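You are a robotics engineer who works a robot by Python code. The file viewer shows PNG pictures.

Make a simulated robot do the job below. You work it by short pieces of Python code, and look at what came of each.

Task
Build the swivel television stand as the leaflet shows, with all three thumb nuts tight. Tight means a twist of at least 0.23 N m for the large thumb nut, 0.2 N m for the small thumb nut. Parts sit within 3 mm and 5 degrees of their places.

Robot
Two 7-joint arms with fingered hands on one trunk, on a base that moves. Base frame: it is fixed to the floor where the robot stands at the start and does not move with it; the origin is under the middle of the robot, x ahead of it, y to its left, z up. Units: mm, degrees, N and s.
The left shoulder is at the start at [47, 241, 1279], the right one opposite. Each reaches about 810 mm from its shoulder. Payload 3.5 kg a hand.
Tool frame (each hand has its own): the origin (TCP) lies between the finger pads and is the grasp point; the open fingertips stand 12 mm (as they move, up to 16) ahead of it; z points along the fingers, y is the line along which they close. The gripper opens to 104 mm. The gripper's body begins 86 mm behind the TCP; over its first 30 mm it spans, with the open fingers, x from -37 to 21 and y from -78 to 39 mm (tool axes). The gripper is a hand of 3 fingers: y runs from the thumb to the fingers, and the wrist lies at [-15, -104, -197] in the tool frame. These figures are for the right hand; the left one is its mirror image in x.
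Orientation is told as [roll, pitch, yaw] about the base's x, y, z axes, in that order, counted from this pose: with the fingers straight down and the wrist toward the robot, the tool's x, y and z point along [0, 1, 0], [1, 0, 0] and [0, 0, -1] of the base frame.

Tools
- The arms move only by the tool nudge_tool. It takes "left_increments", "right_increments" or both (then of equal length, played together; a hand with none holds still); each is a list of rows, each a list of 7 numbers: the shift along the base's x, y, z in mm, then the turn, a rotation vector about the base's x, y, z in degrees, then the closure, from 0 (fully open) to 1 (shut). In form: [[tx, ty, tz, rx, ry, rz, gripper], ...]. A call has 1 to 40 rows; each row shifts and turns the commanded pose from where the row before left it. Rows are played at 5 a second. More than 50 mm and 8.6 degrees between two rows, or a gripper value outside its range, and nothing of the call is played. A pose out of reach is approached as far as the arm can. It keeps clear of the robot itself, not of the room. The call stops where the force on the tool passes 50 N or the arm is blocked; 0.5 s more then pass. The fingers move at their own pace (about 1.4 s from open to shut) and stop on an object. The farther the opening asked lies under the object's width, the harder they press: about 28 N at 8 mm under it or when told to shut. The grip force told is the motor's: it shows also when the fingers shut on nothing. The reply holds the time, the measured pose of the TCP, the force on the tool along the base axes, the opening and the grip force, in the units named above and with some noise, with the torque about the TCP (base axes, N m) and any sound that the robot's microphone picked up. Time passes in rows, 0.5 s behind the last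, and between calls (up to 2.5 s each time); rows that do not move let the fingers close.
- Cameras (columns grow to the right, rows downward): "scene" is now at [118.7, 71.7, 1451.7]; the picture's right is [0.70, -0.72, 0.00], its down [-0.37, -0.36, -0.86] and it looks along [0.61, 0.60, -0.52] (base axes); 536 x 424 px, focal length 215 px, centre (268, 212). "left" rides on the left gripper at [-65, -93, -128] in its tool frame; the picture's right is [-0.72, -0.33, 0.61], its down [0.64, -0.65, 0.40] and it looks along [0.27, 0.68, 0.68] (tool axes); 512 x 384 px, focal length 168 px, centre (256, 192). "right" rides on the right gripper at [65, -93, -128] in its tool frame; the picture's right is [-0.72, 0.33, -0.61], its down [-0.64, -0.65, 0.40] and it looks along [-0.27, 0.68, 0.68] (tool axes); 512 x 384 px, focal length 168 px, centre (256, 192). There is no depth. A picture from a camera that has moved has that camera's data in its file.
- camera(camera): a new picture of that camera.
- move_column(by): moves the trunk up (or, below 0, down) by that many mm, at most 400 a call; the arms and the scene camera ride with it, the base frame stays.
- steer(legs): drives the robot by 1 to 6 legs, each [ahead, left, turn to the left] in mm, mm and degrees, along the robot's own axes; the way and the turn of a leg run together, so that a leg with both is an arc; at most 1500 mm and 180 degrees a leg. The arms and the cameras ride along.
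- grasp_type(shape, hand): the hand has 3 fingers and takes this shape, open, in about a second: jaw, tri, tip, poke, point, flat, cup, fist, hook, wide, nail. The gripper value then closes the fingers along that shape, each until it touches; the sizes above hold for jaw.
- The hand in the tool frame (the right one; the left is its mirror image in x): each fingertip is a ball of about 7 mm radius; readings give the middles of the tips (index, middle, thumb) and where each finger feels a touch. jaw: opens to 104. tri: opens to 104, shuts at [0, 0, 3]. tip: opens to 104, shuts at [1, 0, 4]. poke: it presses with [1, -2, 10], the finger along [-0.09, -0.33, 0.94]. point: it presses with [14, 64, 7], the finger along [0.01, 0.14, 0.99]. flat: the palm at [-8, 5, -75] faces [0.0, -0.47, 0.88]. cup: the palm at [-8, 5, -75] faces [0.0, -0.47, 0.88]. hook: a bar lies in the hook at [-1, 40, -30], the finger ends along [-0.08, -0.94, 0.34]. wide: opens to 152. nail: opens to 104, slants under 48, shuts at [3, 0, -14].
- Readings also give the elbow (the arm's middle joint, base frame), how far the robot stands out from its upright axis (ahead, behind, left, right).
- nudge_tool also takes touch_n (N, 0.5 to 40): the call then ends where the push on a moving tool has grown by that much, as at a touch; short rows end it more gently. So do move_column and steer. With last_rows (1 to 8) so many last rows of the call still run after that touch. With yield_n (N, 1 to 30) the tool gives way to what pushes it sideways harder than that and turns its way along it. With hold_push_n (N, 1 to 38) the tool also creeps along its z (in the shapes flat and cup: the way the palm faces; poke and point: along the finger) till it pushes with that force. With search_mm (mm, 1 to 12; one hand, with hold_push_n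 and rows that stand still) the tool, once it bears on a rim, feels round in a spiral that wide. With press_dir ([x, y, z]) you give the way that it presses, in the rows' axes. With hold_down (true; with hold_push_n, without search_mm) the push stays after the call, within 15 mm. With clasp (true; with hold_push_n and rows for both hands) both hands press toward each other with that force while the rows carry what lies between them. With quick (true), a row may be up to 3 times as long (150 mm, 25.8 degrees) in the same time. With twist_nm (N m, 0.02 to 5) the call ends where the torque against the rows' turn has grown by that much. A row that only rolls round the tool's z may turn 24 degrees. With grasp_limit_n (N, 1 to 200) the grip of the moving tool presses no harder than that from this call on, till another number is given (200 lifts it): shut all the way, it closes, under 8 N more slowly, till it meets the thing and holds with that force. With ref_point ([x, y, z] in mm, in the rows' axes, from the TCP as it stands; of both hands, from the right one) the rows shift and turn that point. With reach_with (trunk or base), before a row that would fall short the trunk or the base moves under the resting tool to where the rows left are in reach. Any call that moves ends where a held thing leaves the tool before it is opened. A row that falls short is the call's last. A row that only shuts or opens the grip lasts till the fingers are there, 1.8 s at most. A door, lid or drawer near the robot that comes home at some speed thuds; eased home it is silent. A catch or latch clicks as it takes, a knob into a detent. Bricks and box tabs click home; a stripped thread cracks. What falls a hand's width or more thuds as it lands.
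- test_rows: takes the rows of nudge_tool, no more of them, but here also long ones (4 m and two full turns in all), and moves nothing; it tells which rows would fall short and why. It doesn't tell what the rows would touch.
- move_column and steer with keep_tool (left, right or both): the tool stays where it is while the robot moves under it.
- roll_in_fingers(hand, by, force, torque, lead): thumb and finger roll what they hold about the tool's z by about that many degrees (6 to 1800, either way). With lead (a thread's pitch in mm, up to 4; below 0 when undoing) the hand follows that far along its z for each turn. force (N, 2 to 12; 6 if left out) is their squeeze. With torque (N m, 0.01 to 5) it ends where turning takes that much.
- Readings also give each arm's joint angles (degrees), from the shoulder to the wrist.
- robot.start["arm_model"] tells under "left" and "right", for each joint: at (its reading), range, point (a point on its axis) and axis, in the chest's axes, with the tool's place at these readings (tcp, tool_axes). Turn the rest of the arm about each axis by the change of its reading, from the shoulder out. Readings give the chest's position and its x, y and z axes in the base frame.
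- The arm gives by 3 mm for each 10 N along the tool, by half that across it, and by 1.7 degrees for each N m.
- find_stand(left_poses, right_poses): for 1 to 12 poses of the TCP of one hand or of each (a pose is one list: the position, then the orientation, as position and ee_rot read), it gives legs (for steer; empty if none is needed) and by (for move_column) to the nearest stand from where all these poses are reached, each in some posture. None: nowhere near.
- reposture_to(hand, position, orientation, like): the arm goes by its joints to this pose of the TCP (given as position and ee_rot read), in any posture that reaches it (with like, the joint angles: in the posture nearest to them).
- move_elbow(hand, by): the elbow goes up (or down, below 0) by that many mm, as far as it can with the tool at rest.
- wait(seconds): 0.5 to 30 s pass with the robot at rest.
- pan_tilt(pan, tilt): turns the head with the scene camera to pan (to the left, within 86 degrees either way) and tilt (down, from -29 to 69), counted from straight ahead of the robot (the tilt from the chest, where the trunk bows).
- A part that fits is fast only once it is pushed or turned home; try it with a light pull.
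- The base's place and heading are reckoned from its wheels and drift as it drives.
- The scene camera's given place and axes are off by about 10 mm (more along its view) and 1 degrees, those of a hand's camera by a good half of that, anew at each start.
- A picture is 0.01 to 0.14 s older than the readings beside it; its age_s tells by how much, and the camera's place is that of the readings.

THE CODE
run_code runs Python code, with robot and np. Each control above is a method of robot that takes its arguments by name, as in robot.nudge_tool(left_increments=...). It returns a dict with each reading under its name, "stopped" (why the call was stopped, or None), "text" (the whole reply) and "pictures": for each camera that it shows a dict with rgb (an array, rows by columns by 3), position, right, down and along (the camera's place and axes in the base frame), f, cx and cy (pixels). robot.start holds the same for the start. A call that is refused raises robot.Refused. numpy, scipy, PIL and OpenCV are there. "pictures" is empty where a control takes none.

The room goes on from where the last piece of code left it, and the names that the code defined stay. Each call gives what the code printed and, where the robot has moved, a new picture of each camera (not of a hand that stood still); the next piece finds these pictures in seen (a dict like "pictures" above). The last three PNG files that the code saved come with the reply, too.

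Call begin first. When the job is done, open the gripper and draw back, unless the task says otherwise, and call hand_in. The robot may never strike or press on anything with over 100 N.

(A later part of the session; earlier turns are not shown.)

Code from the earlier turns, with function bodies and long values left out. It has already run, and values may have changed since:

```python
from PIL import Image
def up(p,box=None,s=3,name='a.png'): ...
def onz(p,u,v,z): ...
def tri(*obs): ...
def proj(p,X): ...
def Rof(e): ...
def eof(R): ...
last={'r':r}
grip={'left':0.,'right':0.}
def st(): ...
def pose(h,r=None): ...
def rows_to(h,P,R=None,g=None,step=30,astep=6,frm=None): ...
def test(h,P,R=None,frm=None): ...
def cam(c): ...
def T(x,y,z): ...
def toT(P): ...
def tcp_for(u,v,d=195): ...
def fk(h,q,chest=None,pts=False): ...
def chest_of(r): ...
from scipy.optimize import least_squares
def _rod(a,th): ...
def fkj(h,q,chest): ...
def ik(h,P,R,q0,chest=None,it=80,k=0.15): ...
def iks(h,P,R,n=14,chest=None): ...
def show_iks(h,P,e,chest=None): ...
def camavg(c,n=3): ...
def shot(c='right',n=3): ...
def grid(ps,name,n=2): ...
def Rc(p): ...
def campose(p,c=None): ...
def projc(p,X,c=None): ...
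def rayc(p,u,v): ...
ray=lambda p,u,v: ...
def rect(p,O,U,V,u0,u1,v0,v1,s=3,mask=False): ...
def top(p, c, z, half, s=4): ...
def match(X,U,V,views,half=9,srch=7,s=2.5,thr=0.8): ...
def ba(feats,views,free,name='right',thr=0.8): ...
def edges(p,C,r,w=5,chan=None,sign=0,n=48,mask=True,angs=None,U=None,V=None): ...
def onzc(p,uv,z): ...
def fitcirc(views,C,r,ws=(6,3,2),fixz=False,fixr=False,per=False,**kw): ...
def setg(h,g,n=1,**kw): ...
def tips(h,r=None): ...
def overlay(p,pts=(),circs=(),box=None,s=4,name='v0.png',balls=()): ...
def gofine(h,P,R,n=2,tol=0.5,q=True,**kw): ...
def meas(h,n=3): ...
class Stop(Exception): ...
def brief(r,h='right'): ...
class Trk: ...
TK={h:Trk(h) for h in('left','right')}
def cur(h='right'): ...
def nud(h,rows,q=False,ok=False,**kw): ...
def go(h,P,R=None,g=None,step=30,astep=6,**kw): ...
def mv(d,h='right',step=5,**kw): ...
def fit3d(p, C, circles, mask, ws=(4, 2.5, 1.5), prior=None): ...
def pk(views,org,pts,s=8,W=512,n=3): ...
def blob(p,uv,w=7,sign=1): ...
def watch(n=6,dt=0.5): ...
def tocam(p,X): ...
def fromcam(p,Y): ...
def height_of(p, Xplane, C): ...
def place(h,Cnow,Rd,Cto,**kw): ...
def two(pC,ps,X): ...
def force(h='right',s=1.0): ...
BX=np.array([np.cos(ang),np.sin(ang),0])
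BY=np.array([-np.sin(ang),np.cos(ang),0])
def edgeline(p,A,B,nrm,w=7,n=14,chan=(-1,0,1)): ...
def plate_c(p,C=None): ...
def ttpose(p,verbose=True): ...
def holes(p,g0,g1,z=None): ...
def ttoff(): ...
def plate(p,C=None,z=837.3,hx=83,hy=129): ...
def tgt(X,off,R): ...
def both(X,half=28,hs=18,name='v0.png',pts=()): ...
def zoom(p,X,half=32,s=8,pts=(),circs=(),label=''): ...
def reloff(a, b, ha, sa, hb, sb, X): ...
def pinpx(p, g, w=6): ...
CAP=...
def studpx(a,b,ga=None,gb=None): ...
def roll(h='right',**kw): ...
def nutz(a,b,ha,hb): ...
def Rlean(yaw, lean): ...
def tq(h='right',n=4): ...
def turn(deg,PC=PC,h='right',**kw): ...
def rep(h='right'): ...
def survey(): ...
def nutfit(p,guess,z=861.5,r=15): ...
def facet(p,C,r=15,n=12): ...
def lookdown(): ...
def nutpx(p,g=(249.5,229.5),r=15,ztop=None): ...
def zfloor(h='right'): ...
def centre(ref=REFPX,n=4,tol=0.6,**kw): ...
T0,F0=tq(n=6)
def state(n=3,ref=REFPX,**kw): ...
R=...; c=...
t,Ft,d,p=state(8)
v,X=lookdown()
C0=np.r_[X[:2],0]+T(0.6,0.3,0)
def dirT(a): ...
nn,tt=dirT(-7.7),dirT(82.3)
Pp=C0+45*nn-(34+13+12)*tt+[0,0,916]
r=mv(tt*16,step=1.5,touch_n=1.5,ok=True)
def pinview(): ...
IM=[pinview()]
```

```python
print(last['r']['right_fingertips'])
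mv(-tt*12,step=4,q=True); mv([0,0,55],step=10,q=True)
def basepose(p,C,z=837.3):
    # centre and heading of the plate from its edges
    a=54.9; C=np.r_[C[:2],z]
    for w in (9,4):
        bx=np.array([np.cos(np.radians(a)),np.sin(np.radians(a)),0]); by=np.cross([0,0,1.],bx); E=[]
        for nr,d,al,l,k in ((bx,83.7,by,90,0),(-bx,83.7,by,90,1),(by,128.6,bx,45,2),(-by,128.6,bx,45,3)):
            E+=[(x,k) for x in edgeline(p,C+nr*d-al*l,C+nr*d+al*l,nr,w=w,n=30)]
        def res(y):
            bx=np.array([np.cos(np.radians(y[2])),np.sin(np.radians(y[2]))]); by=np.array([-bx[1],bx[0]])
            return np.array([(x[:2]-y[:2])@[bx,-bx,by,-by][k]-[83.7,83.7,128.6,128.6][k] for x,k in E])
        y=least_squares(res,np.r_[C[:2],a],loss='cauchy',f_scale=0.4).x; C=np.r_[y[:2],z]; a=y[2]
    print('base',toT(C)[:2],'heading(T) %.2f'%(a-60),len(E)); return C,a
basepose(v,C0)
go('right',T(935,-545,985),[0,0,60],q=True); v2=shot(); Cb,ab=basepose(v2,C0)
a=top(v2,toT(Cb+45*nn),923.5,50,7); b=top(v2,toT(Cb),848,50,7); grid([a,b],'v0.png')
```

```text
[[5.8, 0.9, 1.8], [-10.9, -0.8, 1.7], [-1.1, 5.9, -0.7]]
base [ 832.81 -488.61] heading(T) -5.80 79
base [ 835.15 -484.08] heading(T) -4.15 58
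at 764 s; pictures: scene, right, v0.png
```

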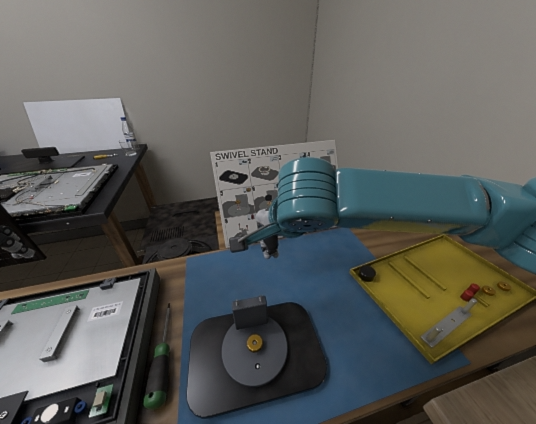

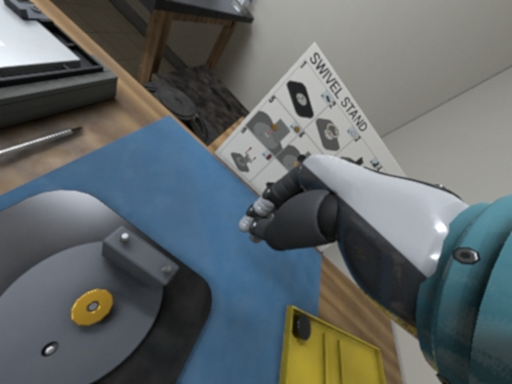

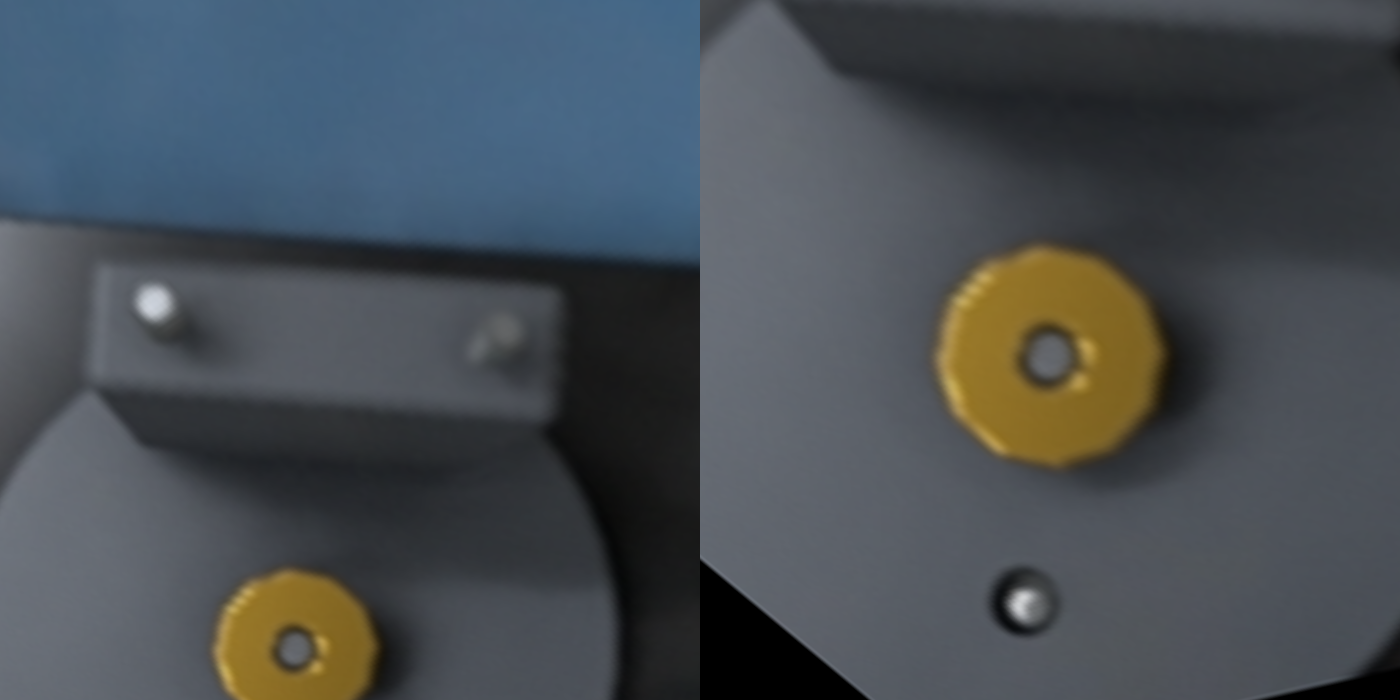

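```python
X=nutfit(v2,Cb); print(facet(v2,X)[12],'expected',-0.7+1.65)
setg('right',0.4,2,grasp_limit_n=200)
KV=[]
go('right',T(930,-750,960),[0,0,60],q=True)
for P,e in [(T(1010,-860,915),[0,0,60]),(T(980,-890,900),[0,0,25]),(T(980,-810,900),[0,0,100]),(T(920,-860,900),[0,-15,60]),(T(900,-880,900),[0,0,110])]:
    t=test('right',P,e,cur()).split('\n')[0]; print(t)
    if 'every row' not in t: continue
    r=go('right',P,e,q=True); KV.append(shot())
grid([zoom(p,CAP,42,6) for p in KV],'v0.png',3)
grid([top(p,toT(CAP),839,50,5) for p in KV],'v1.png',3)
```

```text
circle [ 834.73 -483.72  861.5 ] r 15.00 n 48 views 1 mad 0.18
(0.129, 3.5) expected 0.95
g 0.4 w 61.4 gf 0.1 [[6.4, 38.3, 4.5], [-10.6, 38.5, 3.7], [0.7, -38.6, 2.6]] F [-0.4, -0.8, -0.2]
every row is in reach
every row is in reach
every row is in reach
every row is in reach
every row is in reach
at 778 s; pictures: scene, right, v0.png, v1.png
```

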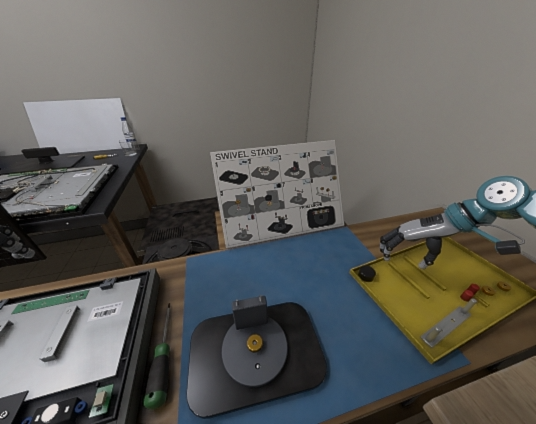

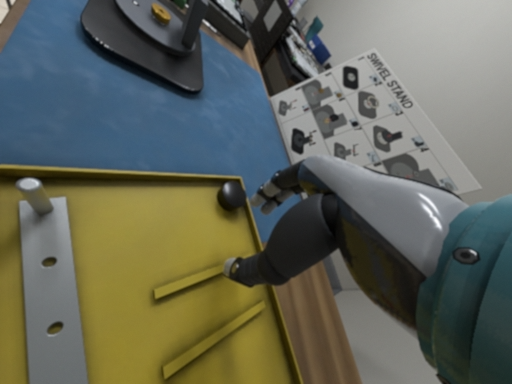

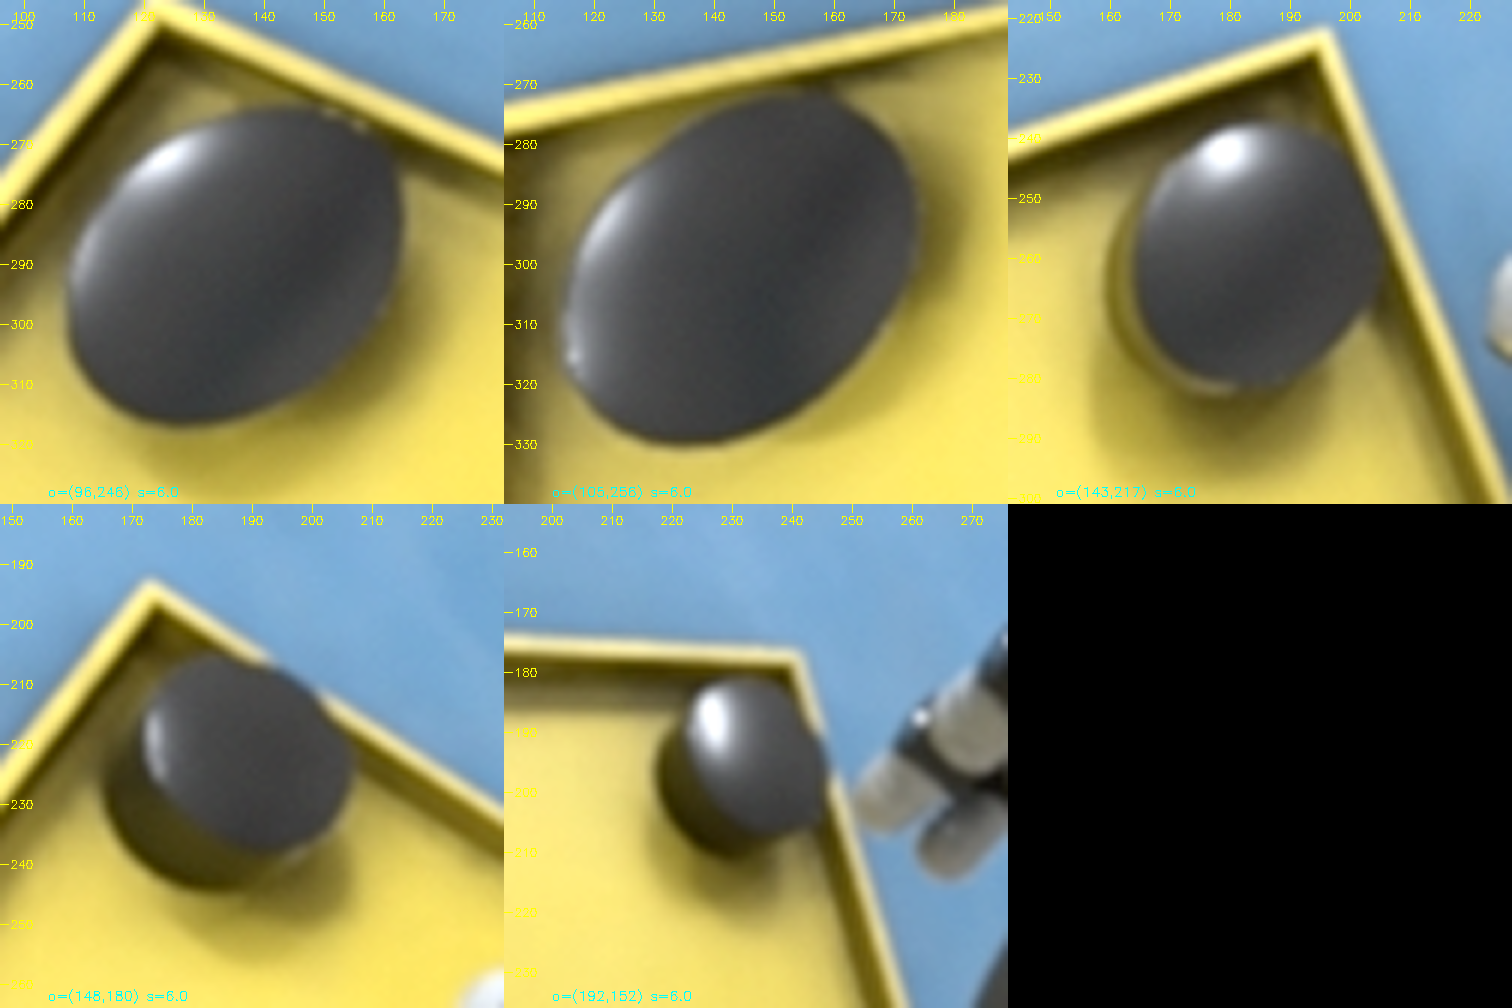

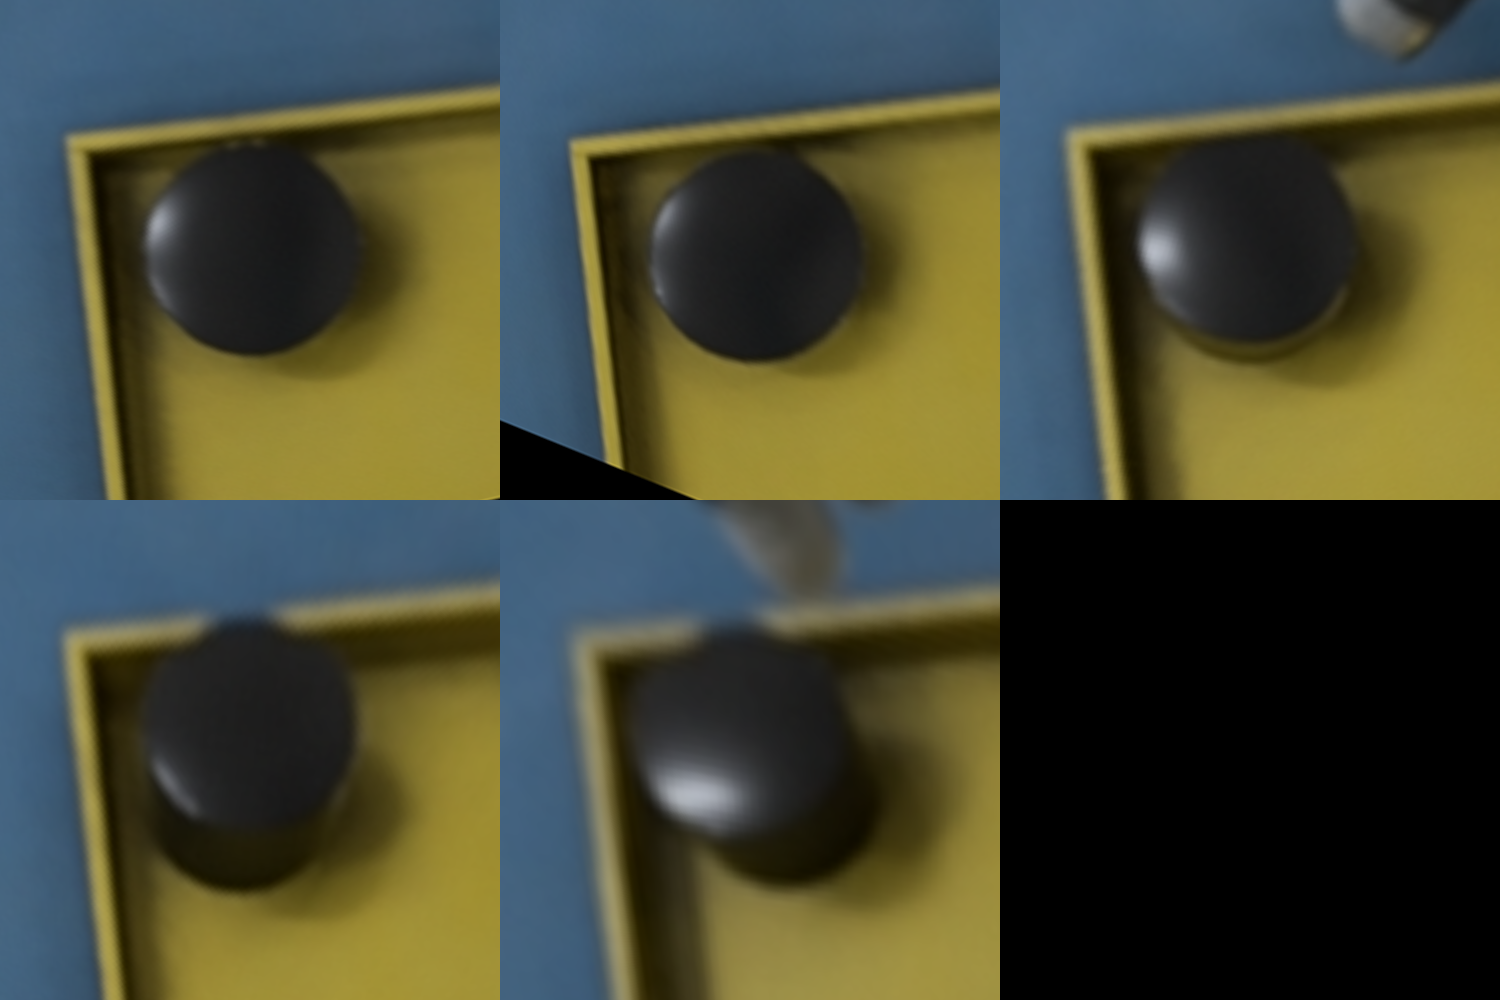

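```python
CAP,rc=fitcirc(KV[:2],CAP,21,ws=(3,2),fixz=True,chan=[.5,.5,-1],sign=1,mask=False,per=True)
r=robot.grasp_type(shape='tip',hand='right'); last['r']=r; setg('right',0.57,2)
go('right',T(830,-700,940),[0,0,120],q=True)
NC=T(835.2,-484.0,857.7); PC=np.array([0,0,3.5]); Rl_=Rlean(156,0)
go('right',tgt(NC+[0,0,50]-BX*25-BY*40,PC,Rl_),Rl_,q=True)
go('right',tgt(NC+[0,0,18]-BX*12,PC,Rl_),Rl_,step=8,touch_n=3,q=True)
go('right',tgt(NC+[0,0,12],PC,Rl_),Rl_,step=4,touch_n=3,q=True)
go('right',tgt(NC+[0,0,2],PC,Rl_),Rl_,step=3,touch_n=3)
zfloor(); mv([0,0,2.0],q=True); force()
p=centre(ref=np.array([249.6,228.6])); Image.fromarray(zoom(p,(240,225),35,12)).save('v0.png')
```

```text
circle [ 933.13 -816.07  842.52] r 21.24 n 96 views 2 mad 0.42
     [ 933.57 -815.85] 21.28 48
     [ 932.64 -816.32] 21.16 48
g 0.57 w 44.6 gf 0.0 [[-0.2, 28.5, 4.5], [-9.7, -3.2, -46.6], [0.3, -30.4, 2.4]] F [-0.1, 0.2, -0.3]
t 790.0 stop: None | T [ 836.  -484.8  862.8] rot [0.1, 0.2, 156.1] F [-0.3, -0.1, -0.6] Tq [-0.01, 0.0, -0.02] w 44.6 gf 0.1
  F(T) [0.44 0.44 0.23] Tq(T) [-0.02  0.03  0.  ] pos [ 836.  -484.8  862.8] w 44.6
  F(T) [0.34 0.29 0.16] Tq(T) [ 0.02 -0.03  0.01] pos [ 834.5 -484.4  862.8] w 44.6
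  F(T) [-0.46 -0.06  0.07] Tq(T) [ 0.02  0.   -0.03] pos [ 833.6 -482.9  860.8] w 44.6
  F(T) [ 0.04 -0.44  0.37] Tq(T) [-0.    0.02  0.02] pos [ 834.6 -482.7  859.7] w 44.6
  F(T) [0.53 0.3  1.87] Tq(T) [0.07 0.03 0.01] pos [ 834.6 -482.6  859.5] w 44.5
  F(T) [0.02 0.   0.11] Tq(T) [-0.02  0.03 -0.02] pos [ 834.6 -482.8  860.1] w 44.5
   px [252.06 229.9 ] off [-2.76  0.71] facet 0.01 5.4
   px [250.32 228.59] off [-0.64  0.61] facet 0.02 2.4
   px [249.38 227.89] off [0.51 0.54] facet 0.02 -13.6
at 797 s; pictures: scene, right, v0.png
```

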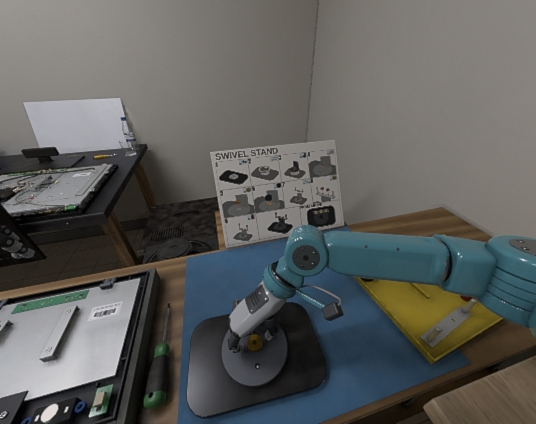

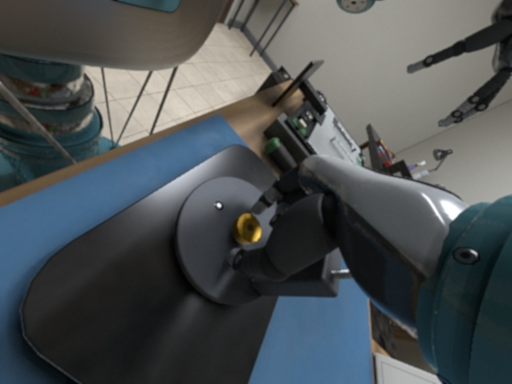

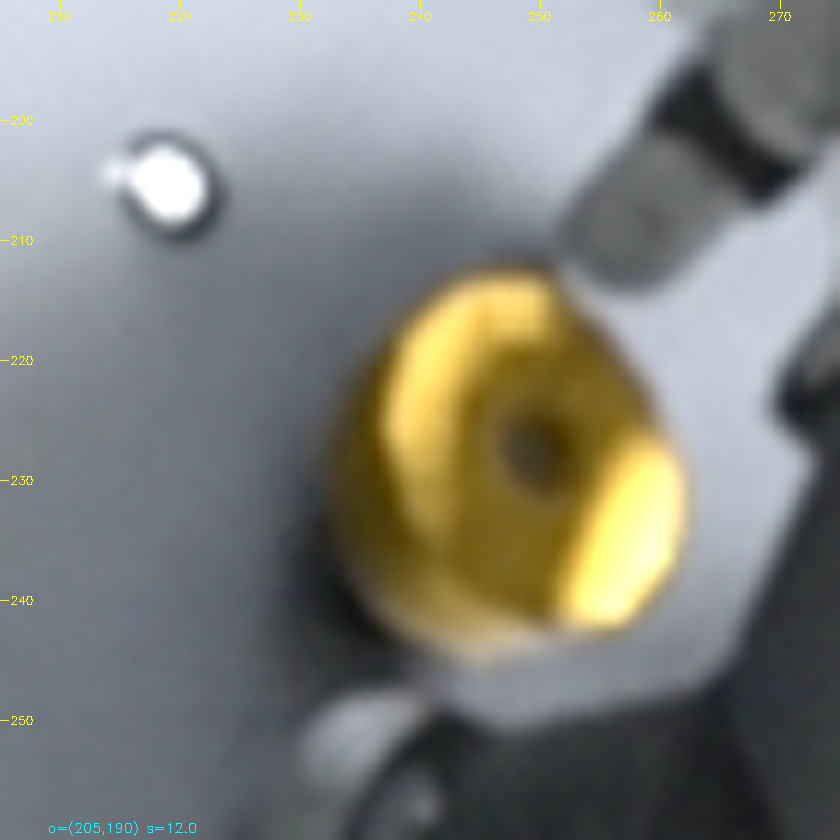

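```python
def tighten(target,gmax=24,steps=9,lim=6,**kw):
    global T0,F0
    T0,F0=tq(n=6); print('free',T0.round(3),F0)
    r=setg('right',0.92,3,grasp_limit_n=8); print(r.get('right_touch'))
    t,Ft,d,p=state(**kw); IM=[p]
    r=setg('right',0.92,3,grasp_limit_n=gmax); t,Ft,d,p=state(**kw); IM.append(p)
    for i in range(steps):
        if np.abs(d).max()>4 or np.linalg.norm(Ft)>9 or t>target: break
        R=cur()[1]; c=R@np.r_[np.clip(Ft[:2]*0.08,-0.5,0.5),0]; da=float(np.clip((target+0.02-t)/0.028,1.2,4))
        nud('right',[[c[0]/2,c[1]/2,0,0,0,-da/2,0.92]]*2,q=True)
        t,Ft,d,p=state(4,**kw); IM.append(p)
    print(last['r'].get('right_touch'))
    return IM,t
setg('right',0.68)
IM,t=tighten(0.285)
grid([zoom(p,(235,220),32,6) for p in IM],'v0.png',4)
```

```text
g 0.68 w 31.4 gf 0.1 [[0.1, 23.9, 4.8], [-9.7, -3.2, -46.6], [-0.4, -24.7, 3.2]] F [0.2, 0.0, 0.5]
free [-0.01  0.01  0.  ] [ 0.06  0.16 -0.16]
g 0.92 w 18.3 gf 8.6 [[0.1, 15.3, 4.6], [-8.9, -3.2, -54.3], [0.8, -17.6, 3.0]] F [-0.9, 0.9, 0.0]
[[0.4, 13.8, 3.6], None, [-0.4, -14.0, 2.7]]
yaw 156.1 z 859.5 Tz 0.008 Ftool [-0.5  1.7 -0.1] off [ 0.7 -0.3] w 18.3 gf 7.9 [-0.8, 14.6, 5.0] [0.0, -16.2, 3.6]
g 0.92 w 16.1 gf 24.4 [[1.1, 14.7, 4.2], [-9.2, -2.5, -58.7], [-0.1, -14.9, 2.2]] F [-1.4, 0.6, 0.2]
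yaw 156.0 z 859.3 Tz -0.010 Ftool [-0.4  0.1 -0. ] off [0.6 0.4] w 16.0 gf 23.8 [1.1, 14.7, 4.2] [-0.1, -14.9, 2.2]
yaw 152.2 z 859.6 Tz 0.078 Ftool [-0.1  0.2  0. ] off [ 1.1 -0.5] w 15.7 gf 23.9 [1.6, 14.5, 3.6] [0.5, -15.0, 2.2]
yaw 148.4 z 859.6 Tz 0.207 Ftool [-0.7 -0.2  0. ] off [ 1.2 -0.6] w 15.5 gf 23.8 [1.8, 13.7, 3.7] [0.0, -14.9, 2.5]
yaw 145.0 z 861.5 Tz 0.277 Ftool [-2.4  0.7  0.1] off [ 1.1 -2.6] w 15.6 gf 23.6 [0.1, 16.0, 4.0] [2.7, -17.0, 3.0]
yaw 143.3 z 861.8 Tz 0.193 Ftool [0.8 0.3 0. ] off [ 2.2 -2.2] w 15.7 gf 23.6 [2.6, 15.5, 4.3] [2.7, -17.0, 3.0]
yaw 139.9 z 861.0 Tz 0.232 Ftool [ 0.7 -0.1  0.5] off [ 1.2 -2.7] w 15.3 gf 24.3 [1.5, 16.3, 3.9] [1.7, -17.0, 3.0]
yaw 137.1 z 860.9 Tz 0.321 Ftool [2.7 0.7 0.3] off [ 0.9 -2.9] w 15.3 gf 24.8 [1.5, 16.3, 3.9] [0.1, -17.1, 2.9]
[[0.5, 13.1, 4.4], None, [0.6, -15.0, 2.8]]
at 825 s; pictures: scene, right, v0.png
```

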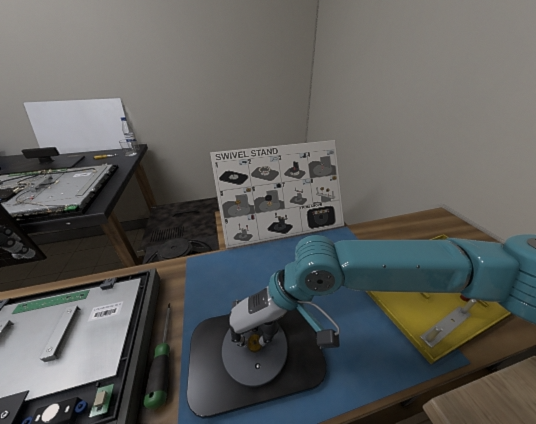

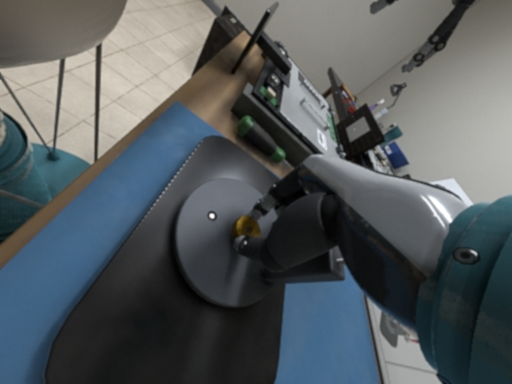

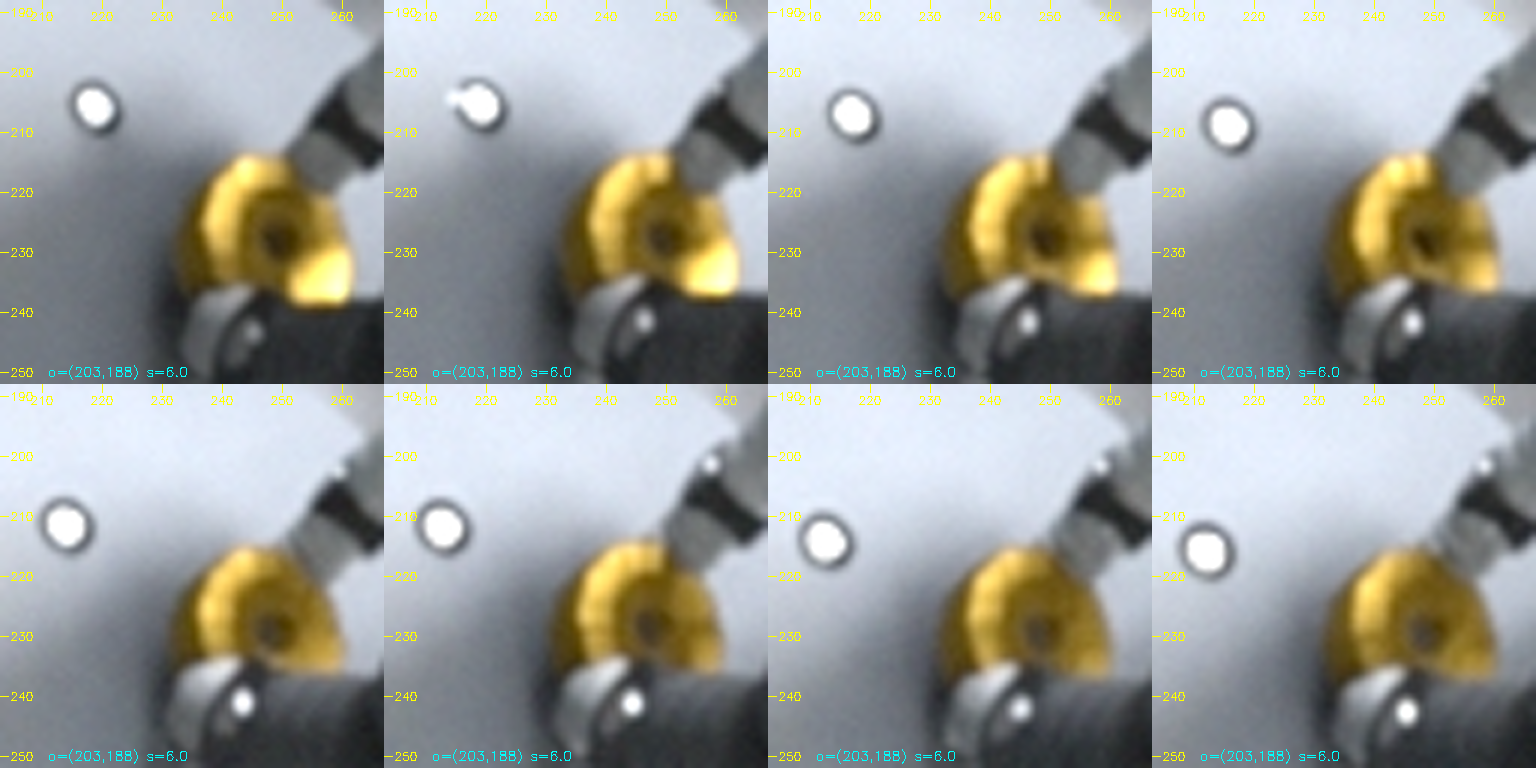

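```python
t,Ft,d,p=state(6); print(last['r'].get('right_touch'))
setg('right',0.58,2,grasp_limit_n=200)
TK['right'].reset(last['r'])
mv([0,0,20],step=4,q=True,touch_n=3)
mv(-BX*20+[0,0,25],step=8,q=True)
go('right',T(800,-560,960),[0,0,125],q=True)
go('right',T(900,-560,985),[0,0,75],q=True)
go('right',T(925,-545,985),[0,0,60],q=True); v2=shot(); Cb,ab=basepose(v2,Cb); X=nutfit(v2,Cb); print(facet(v2,X)[12])
a=top(v2,toT(Cb+45*nn),923.5,50,7); b=top(v2,toT(Cb),848,50,7); grid([a,b],'v0.png')
```

```text
yaw 137.1 z 861.0 Tz 0.269 Ftool [2.4 2.2 0.8] off [ 0.9 -2.9] w 15.3 gf 24.2 [-0.1, 15.9, 4.0] [1.1, -16.3, 3.0]
[[0.4, 12.7, 4.2], None, [2.0, -14.8, 2.8]]
g 0.58 w 43.6 gf 0.1 [[1.2, 29.3, 4.2], [-9.3, -3.4, -47.2], [0.8, -30.9, 3.2]] F [-0.5, -0.6, 0.1]
base [ 836.42 -484.05] heading(T) -4.21 64
circle [ 835.95 -483.71  861.5 ] r 15.00 n 48 views 1 mad 0.16
(0.125, -12.8)
at 837 s; pictures: scene, right, v0.png
```

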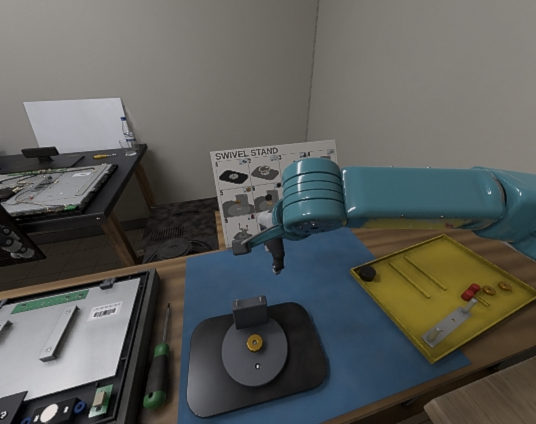

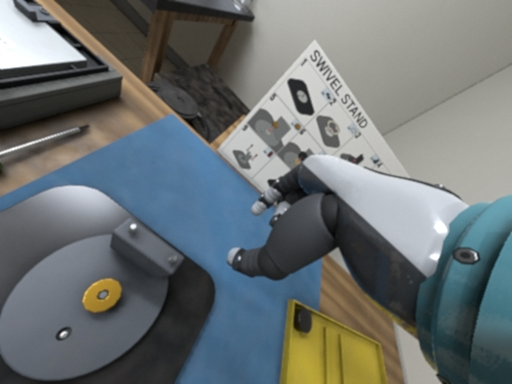

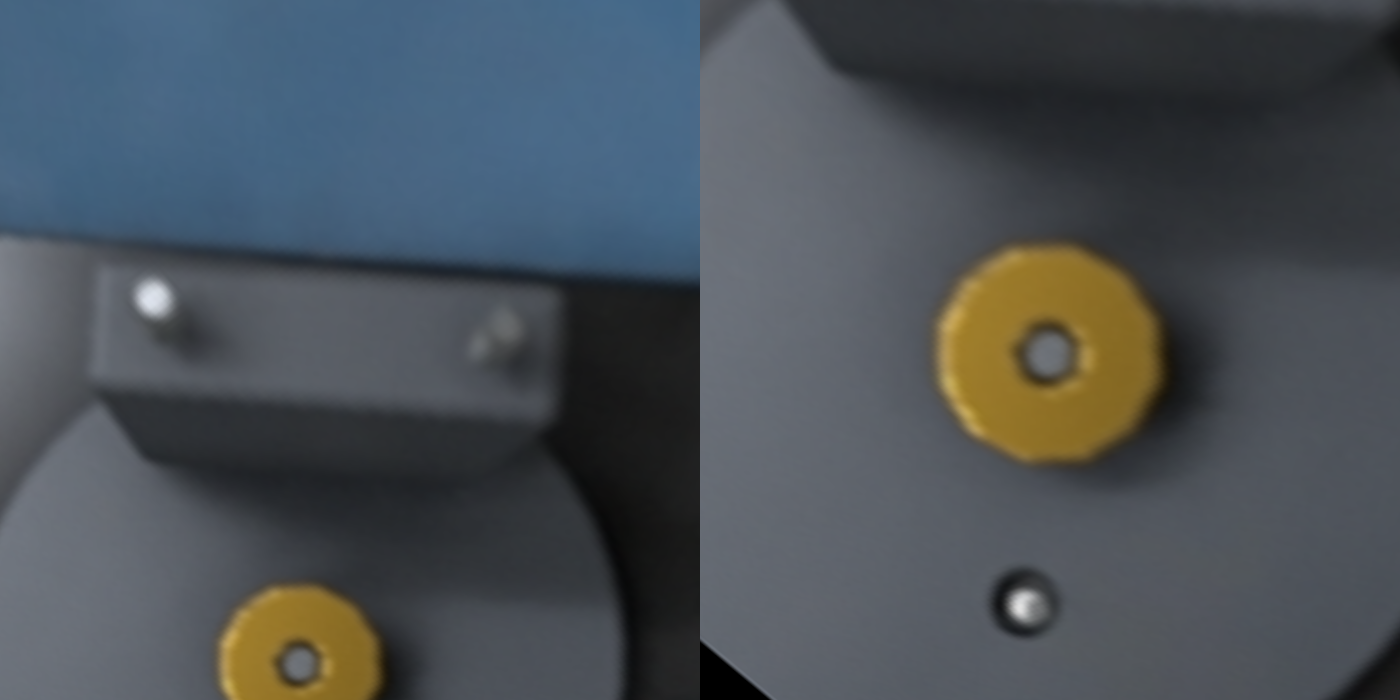

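```python
go('right',T(925,-760,950),[0,0,60],q=True)
r=robot.grasp_type(shape='poke',hand='right'); last['r']=r; grip['right']=0; print(r['right_fingertips'],r['right_grip_width'])
Rg=Rof([0,0,60]); PK=np.array([1,-2,10.])
go('right',tgt(np.r_[CAP[:2],865],PK,Rg),Rg,step=15,q=True)
p=shot(); overlay(p,[CAP],[(CAP,21)],(190,170,320,300),7,balls=tips('right'));
r=mv([0,0,-24],step=1.5,touch_n=2,ok=True); force(); print(last['r'].get('right_touch'))
```

```text
[[1.7, 3.4, 3.5], [-8.2, -3.4, -44.0], [12.0, 1.1, -38.6]] 0.0
t 846.2 stop: stopped in row 14 (right hand): the force on the tool changed by as much as was asked; the commanded pose now lies on the row's line, as far along as the tool got | T [ 934.4 -816.5  857.8] rot [-0.1, 0.0, 60.0] F [0.2, -0.1, 0.4] Tq [0.0, 0.01, 0.01] w 0.0 gf 0.1
  F(T) [-0.17 -0.03  0.41] Tq(T) [-0.03 -0.05  0.01] pos [ 934.6 -816.5  858. ] w 0.0
[[4.6, 2.9, 11.6], None, None]
at 847 s; pictures: scene, right, v0.png
```

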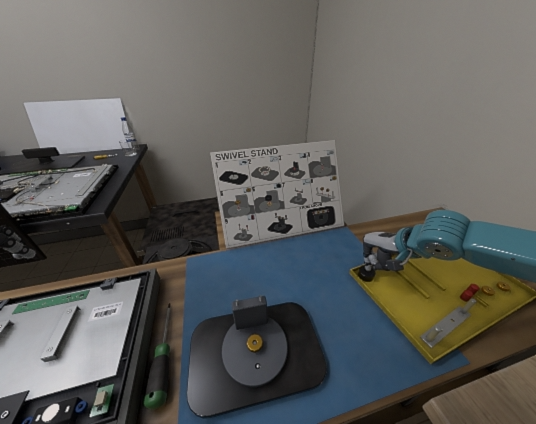

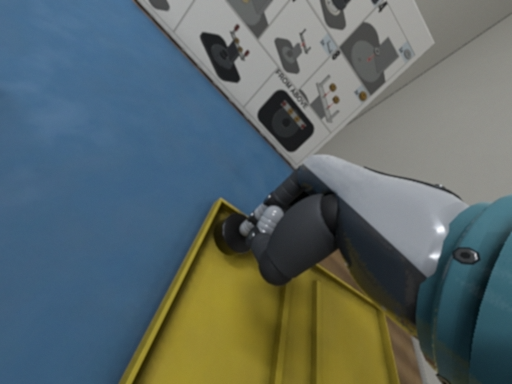

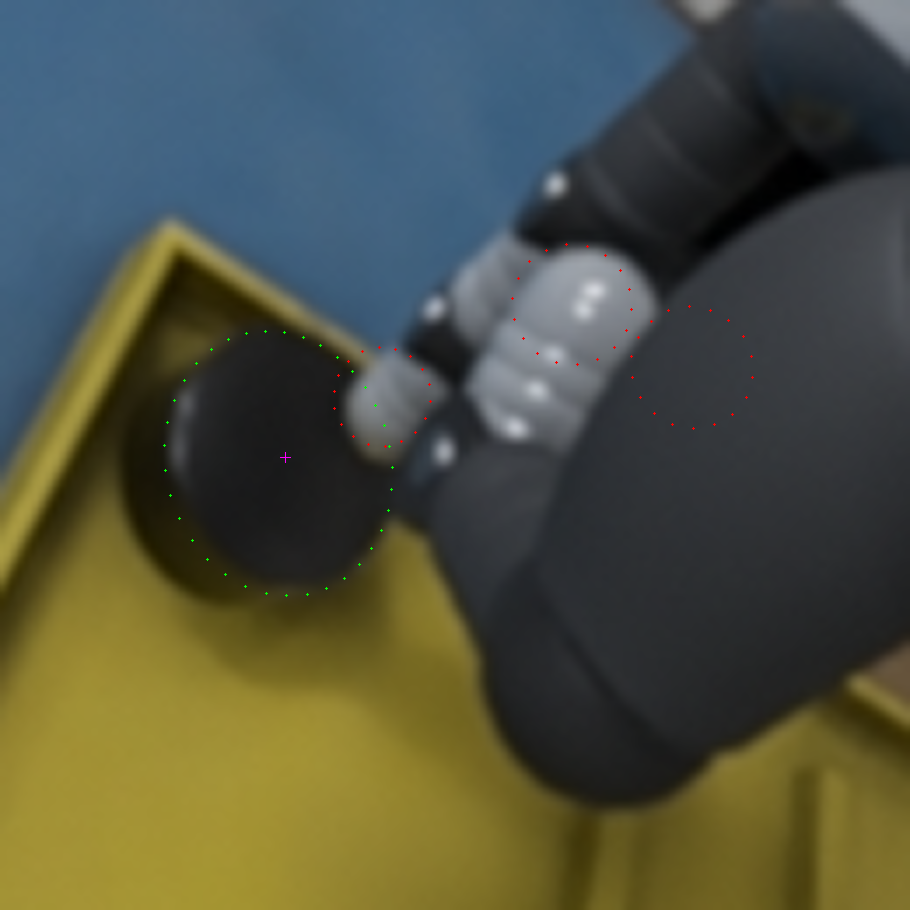

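```python
d=T(-26,-20,0)/13
r=nud('right',[[0,0,0,0,0,0,0]]*3+[[d[0],d[1],0,0,0,0,0]]*5,hold_push_n=2.5,press_dir=[0,0,-1],ok=True)
p=shot(); print(r.get('right_touch'))
overlay(p,[CAP],[(CAP,21)],(190,170,320,300),7);
```

```text
t 849.3 stop: None | T [ 925.  -825.4  857.9] rot [0.1, -0.5, 60.0] F [-0.5, 1.4, 5.0] Tq [0.06, -0.01, 0.0] w 0.0 gf 0.0
   extra {'right_touch': [[4.3, 6.2, 12.3], None, None]}
[[4.3, 6.2, 12.3], None, None]
at 849 s; pictures: scene, right, v0.png
```

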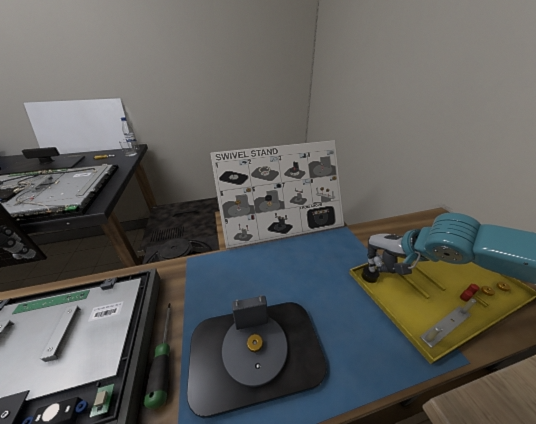

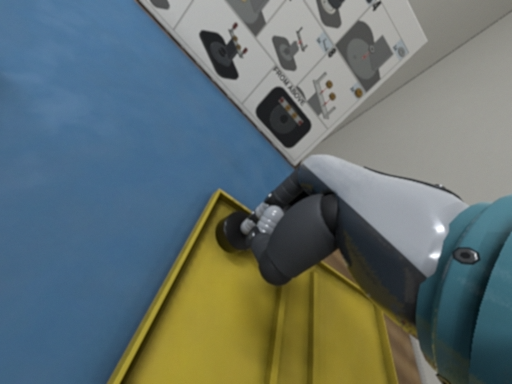

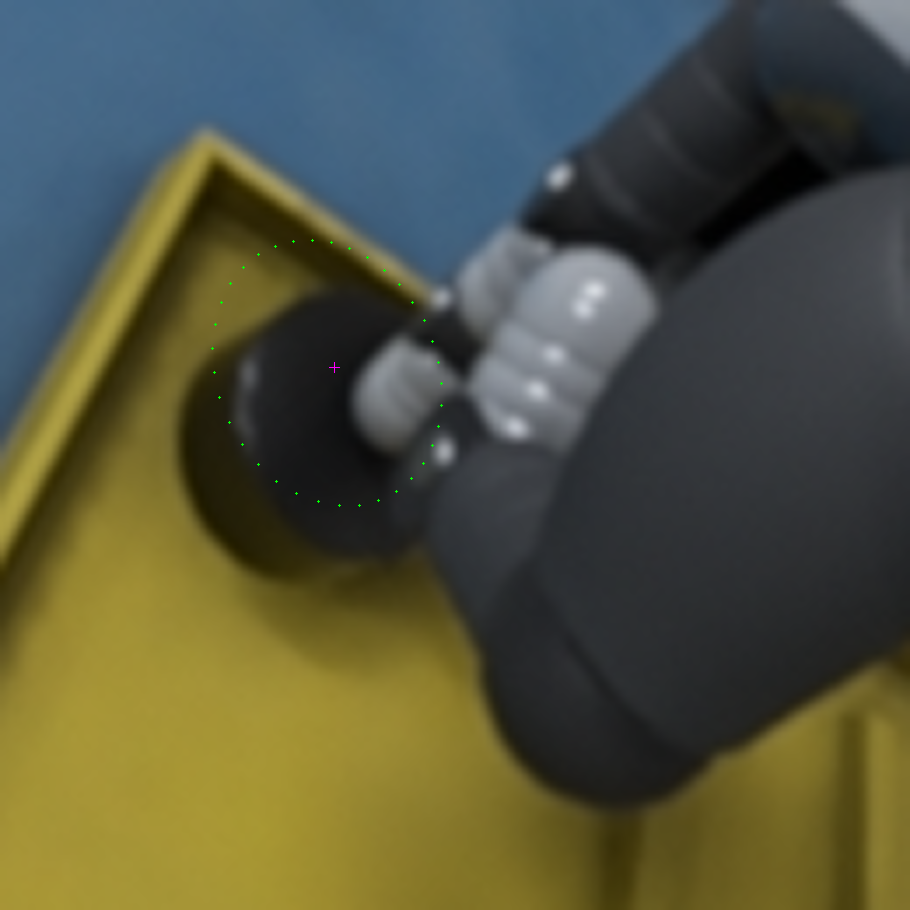

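```python
d=T(-24,-14,0)/12
r=nud('right',[[d[0],d[1],0,0,0,0,0]]*12,hold_push_n=2.5,press_dir=[0,0,-1],ok=True)
mv([0,0,40],step=8,q=True)
r=robot.grasp_type(shape='tip',hand='right'); last['r']=r; setg('right',0.42,2)
KV=[]
for P,e in [(T(960,-900,905),[0,0,45]),(T(900,-880,900),[0,-10,60]),(T(930,-860,900),[0,0,105])]:
    r=go('right',P,e,q=True); KV.append(shot())
CAP,rc=fitcirc(KV[:1],T(902,-838,844),21,ws=(8,4,2),fixz=True,chan=[.5,.5,-1],sign=1,mask=False,per=True)
grid([zoom(p,CAP,42,6,circs=[(CAP,rc),(CAP*[1,1,0]+[0,0,825],rc)]) for p in KV],'v0.png',3)
```

```text
t 852.2 stop: None | T [ 900.5 -838.6  858.1] rot [0.0, -0.2, 60.2] F [0.9, 1.2, 3.9] Tq [0.02, -0.01, 0.0] w 0.0 gf 0.0
   extra {'right_touch': [[5.2, 2.9, 10.0], None, None]}
g 0.42 w 59.1 gf 0.0 [[0.2, 36.6, 3.6], [-9.0, -3.8, -47.0], [-0.1, -38.1, 2.4]] F [-0.3, 0.1, 0.0]
circle [ 904.28 -835.87  844.  ] r 20.79 n 48 views 1 mad 0.17
     [ 904.28 -835.87] 20.79 48
at 861 s; pictures: scene, right, v0.png
```

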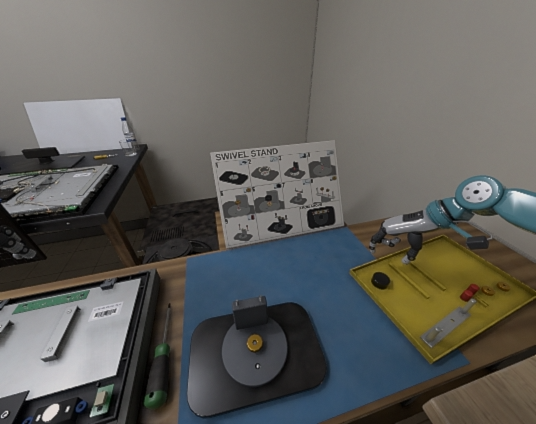

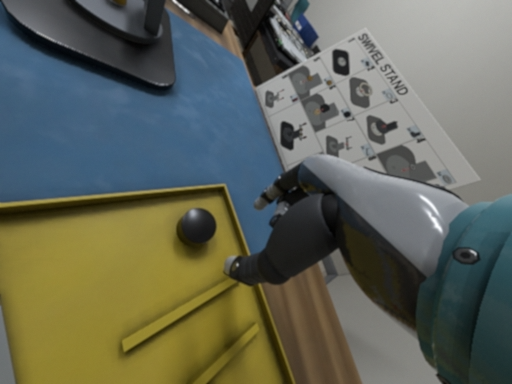

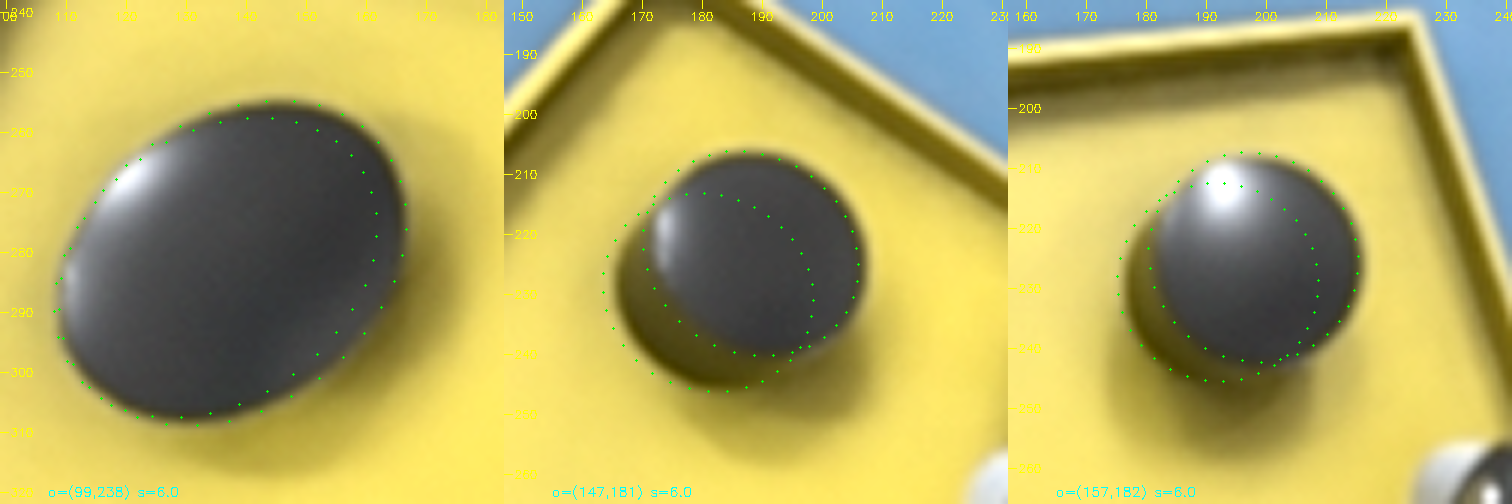

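```python
CAP=T(904.4,-836.3,846.4)
r=robot.grasp_type(shape='tri',hand='right'); last['r']=r; setg('right',0.46,2)
Rg=Rof([0,0,66]); Pg=tgt(np.r_[CAP[:2],838],[0,0.3,3.5],Rg)
go('right',Pg+[0,0,45],Rg,q=True)
go('right',Pg+[0,0,20],Rg,step=8,q=True)
go('right',Pg,Rg,step=4,touch_n=2.5)
pK=shot()
r=setg('right',0.8,4,grasp_limit_n=6); print(r.get('right_touch'))
pK0=shot(); PK0=cur()
mv([0,0,20],step=4); pK1=shot()
grid([zoom(p,(248,230),40,6) for p in(pK,pK0,pK1)],'v0.png',3)
```

```text
g 0.46 w 54.8 gf 0.1 [[7.5, 34.7, 4.9], [-8.5, 35.3, 3.6], [-0.1, -34.9, 3.2]] F [1.5, 1.1, 0.5]
t 867.7 stop: None | T [ 903.3 -837.5  840.7] rot [0.1, 0.1, 65.8] F [-0.5, 0.5, -0.2] Tq [-0.02, -0.02, -0.03] w 55.6 gf 0.1
g 0.8 w 31.5 gf 6.0 [[9.0, 23.3, 2.6], [-9.5, 23.5, 3.4], [-0.5, -26.4, 4.4]] F [0.5, -0.6, 0.2]
[[6.2, 18.9, 3.6], [-7.9, 18.0, 3.9], [-0.2, -21.2, 3.0]]
t 870.7 stop: None | T [ 903.1 -836.4  862.9] rot [0.1, 0.1, 65.8] F [-0.1, 0.1, -0.8] Tq [0.01, 0.04, 0.0] w 31.4 gf 6.0
   extra {'right_touch': [[6.7, 19.0, 4.4], [-8.2, 17.7, 4.3], [-0.4, -21.2, 3.2]]}
at 871 s; pictures: scene, right, v0.png
```

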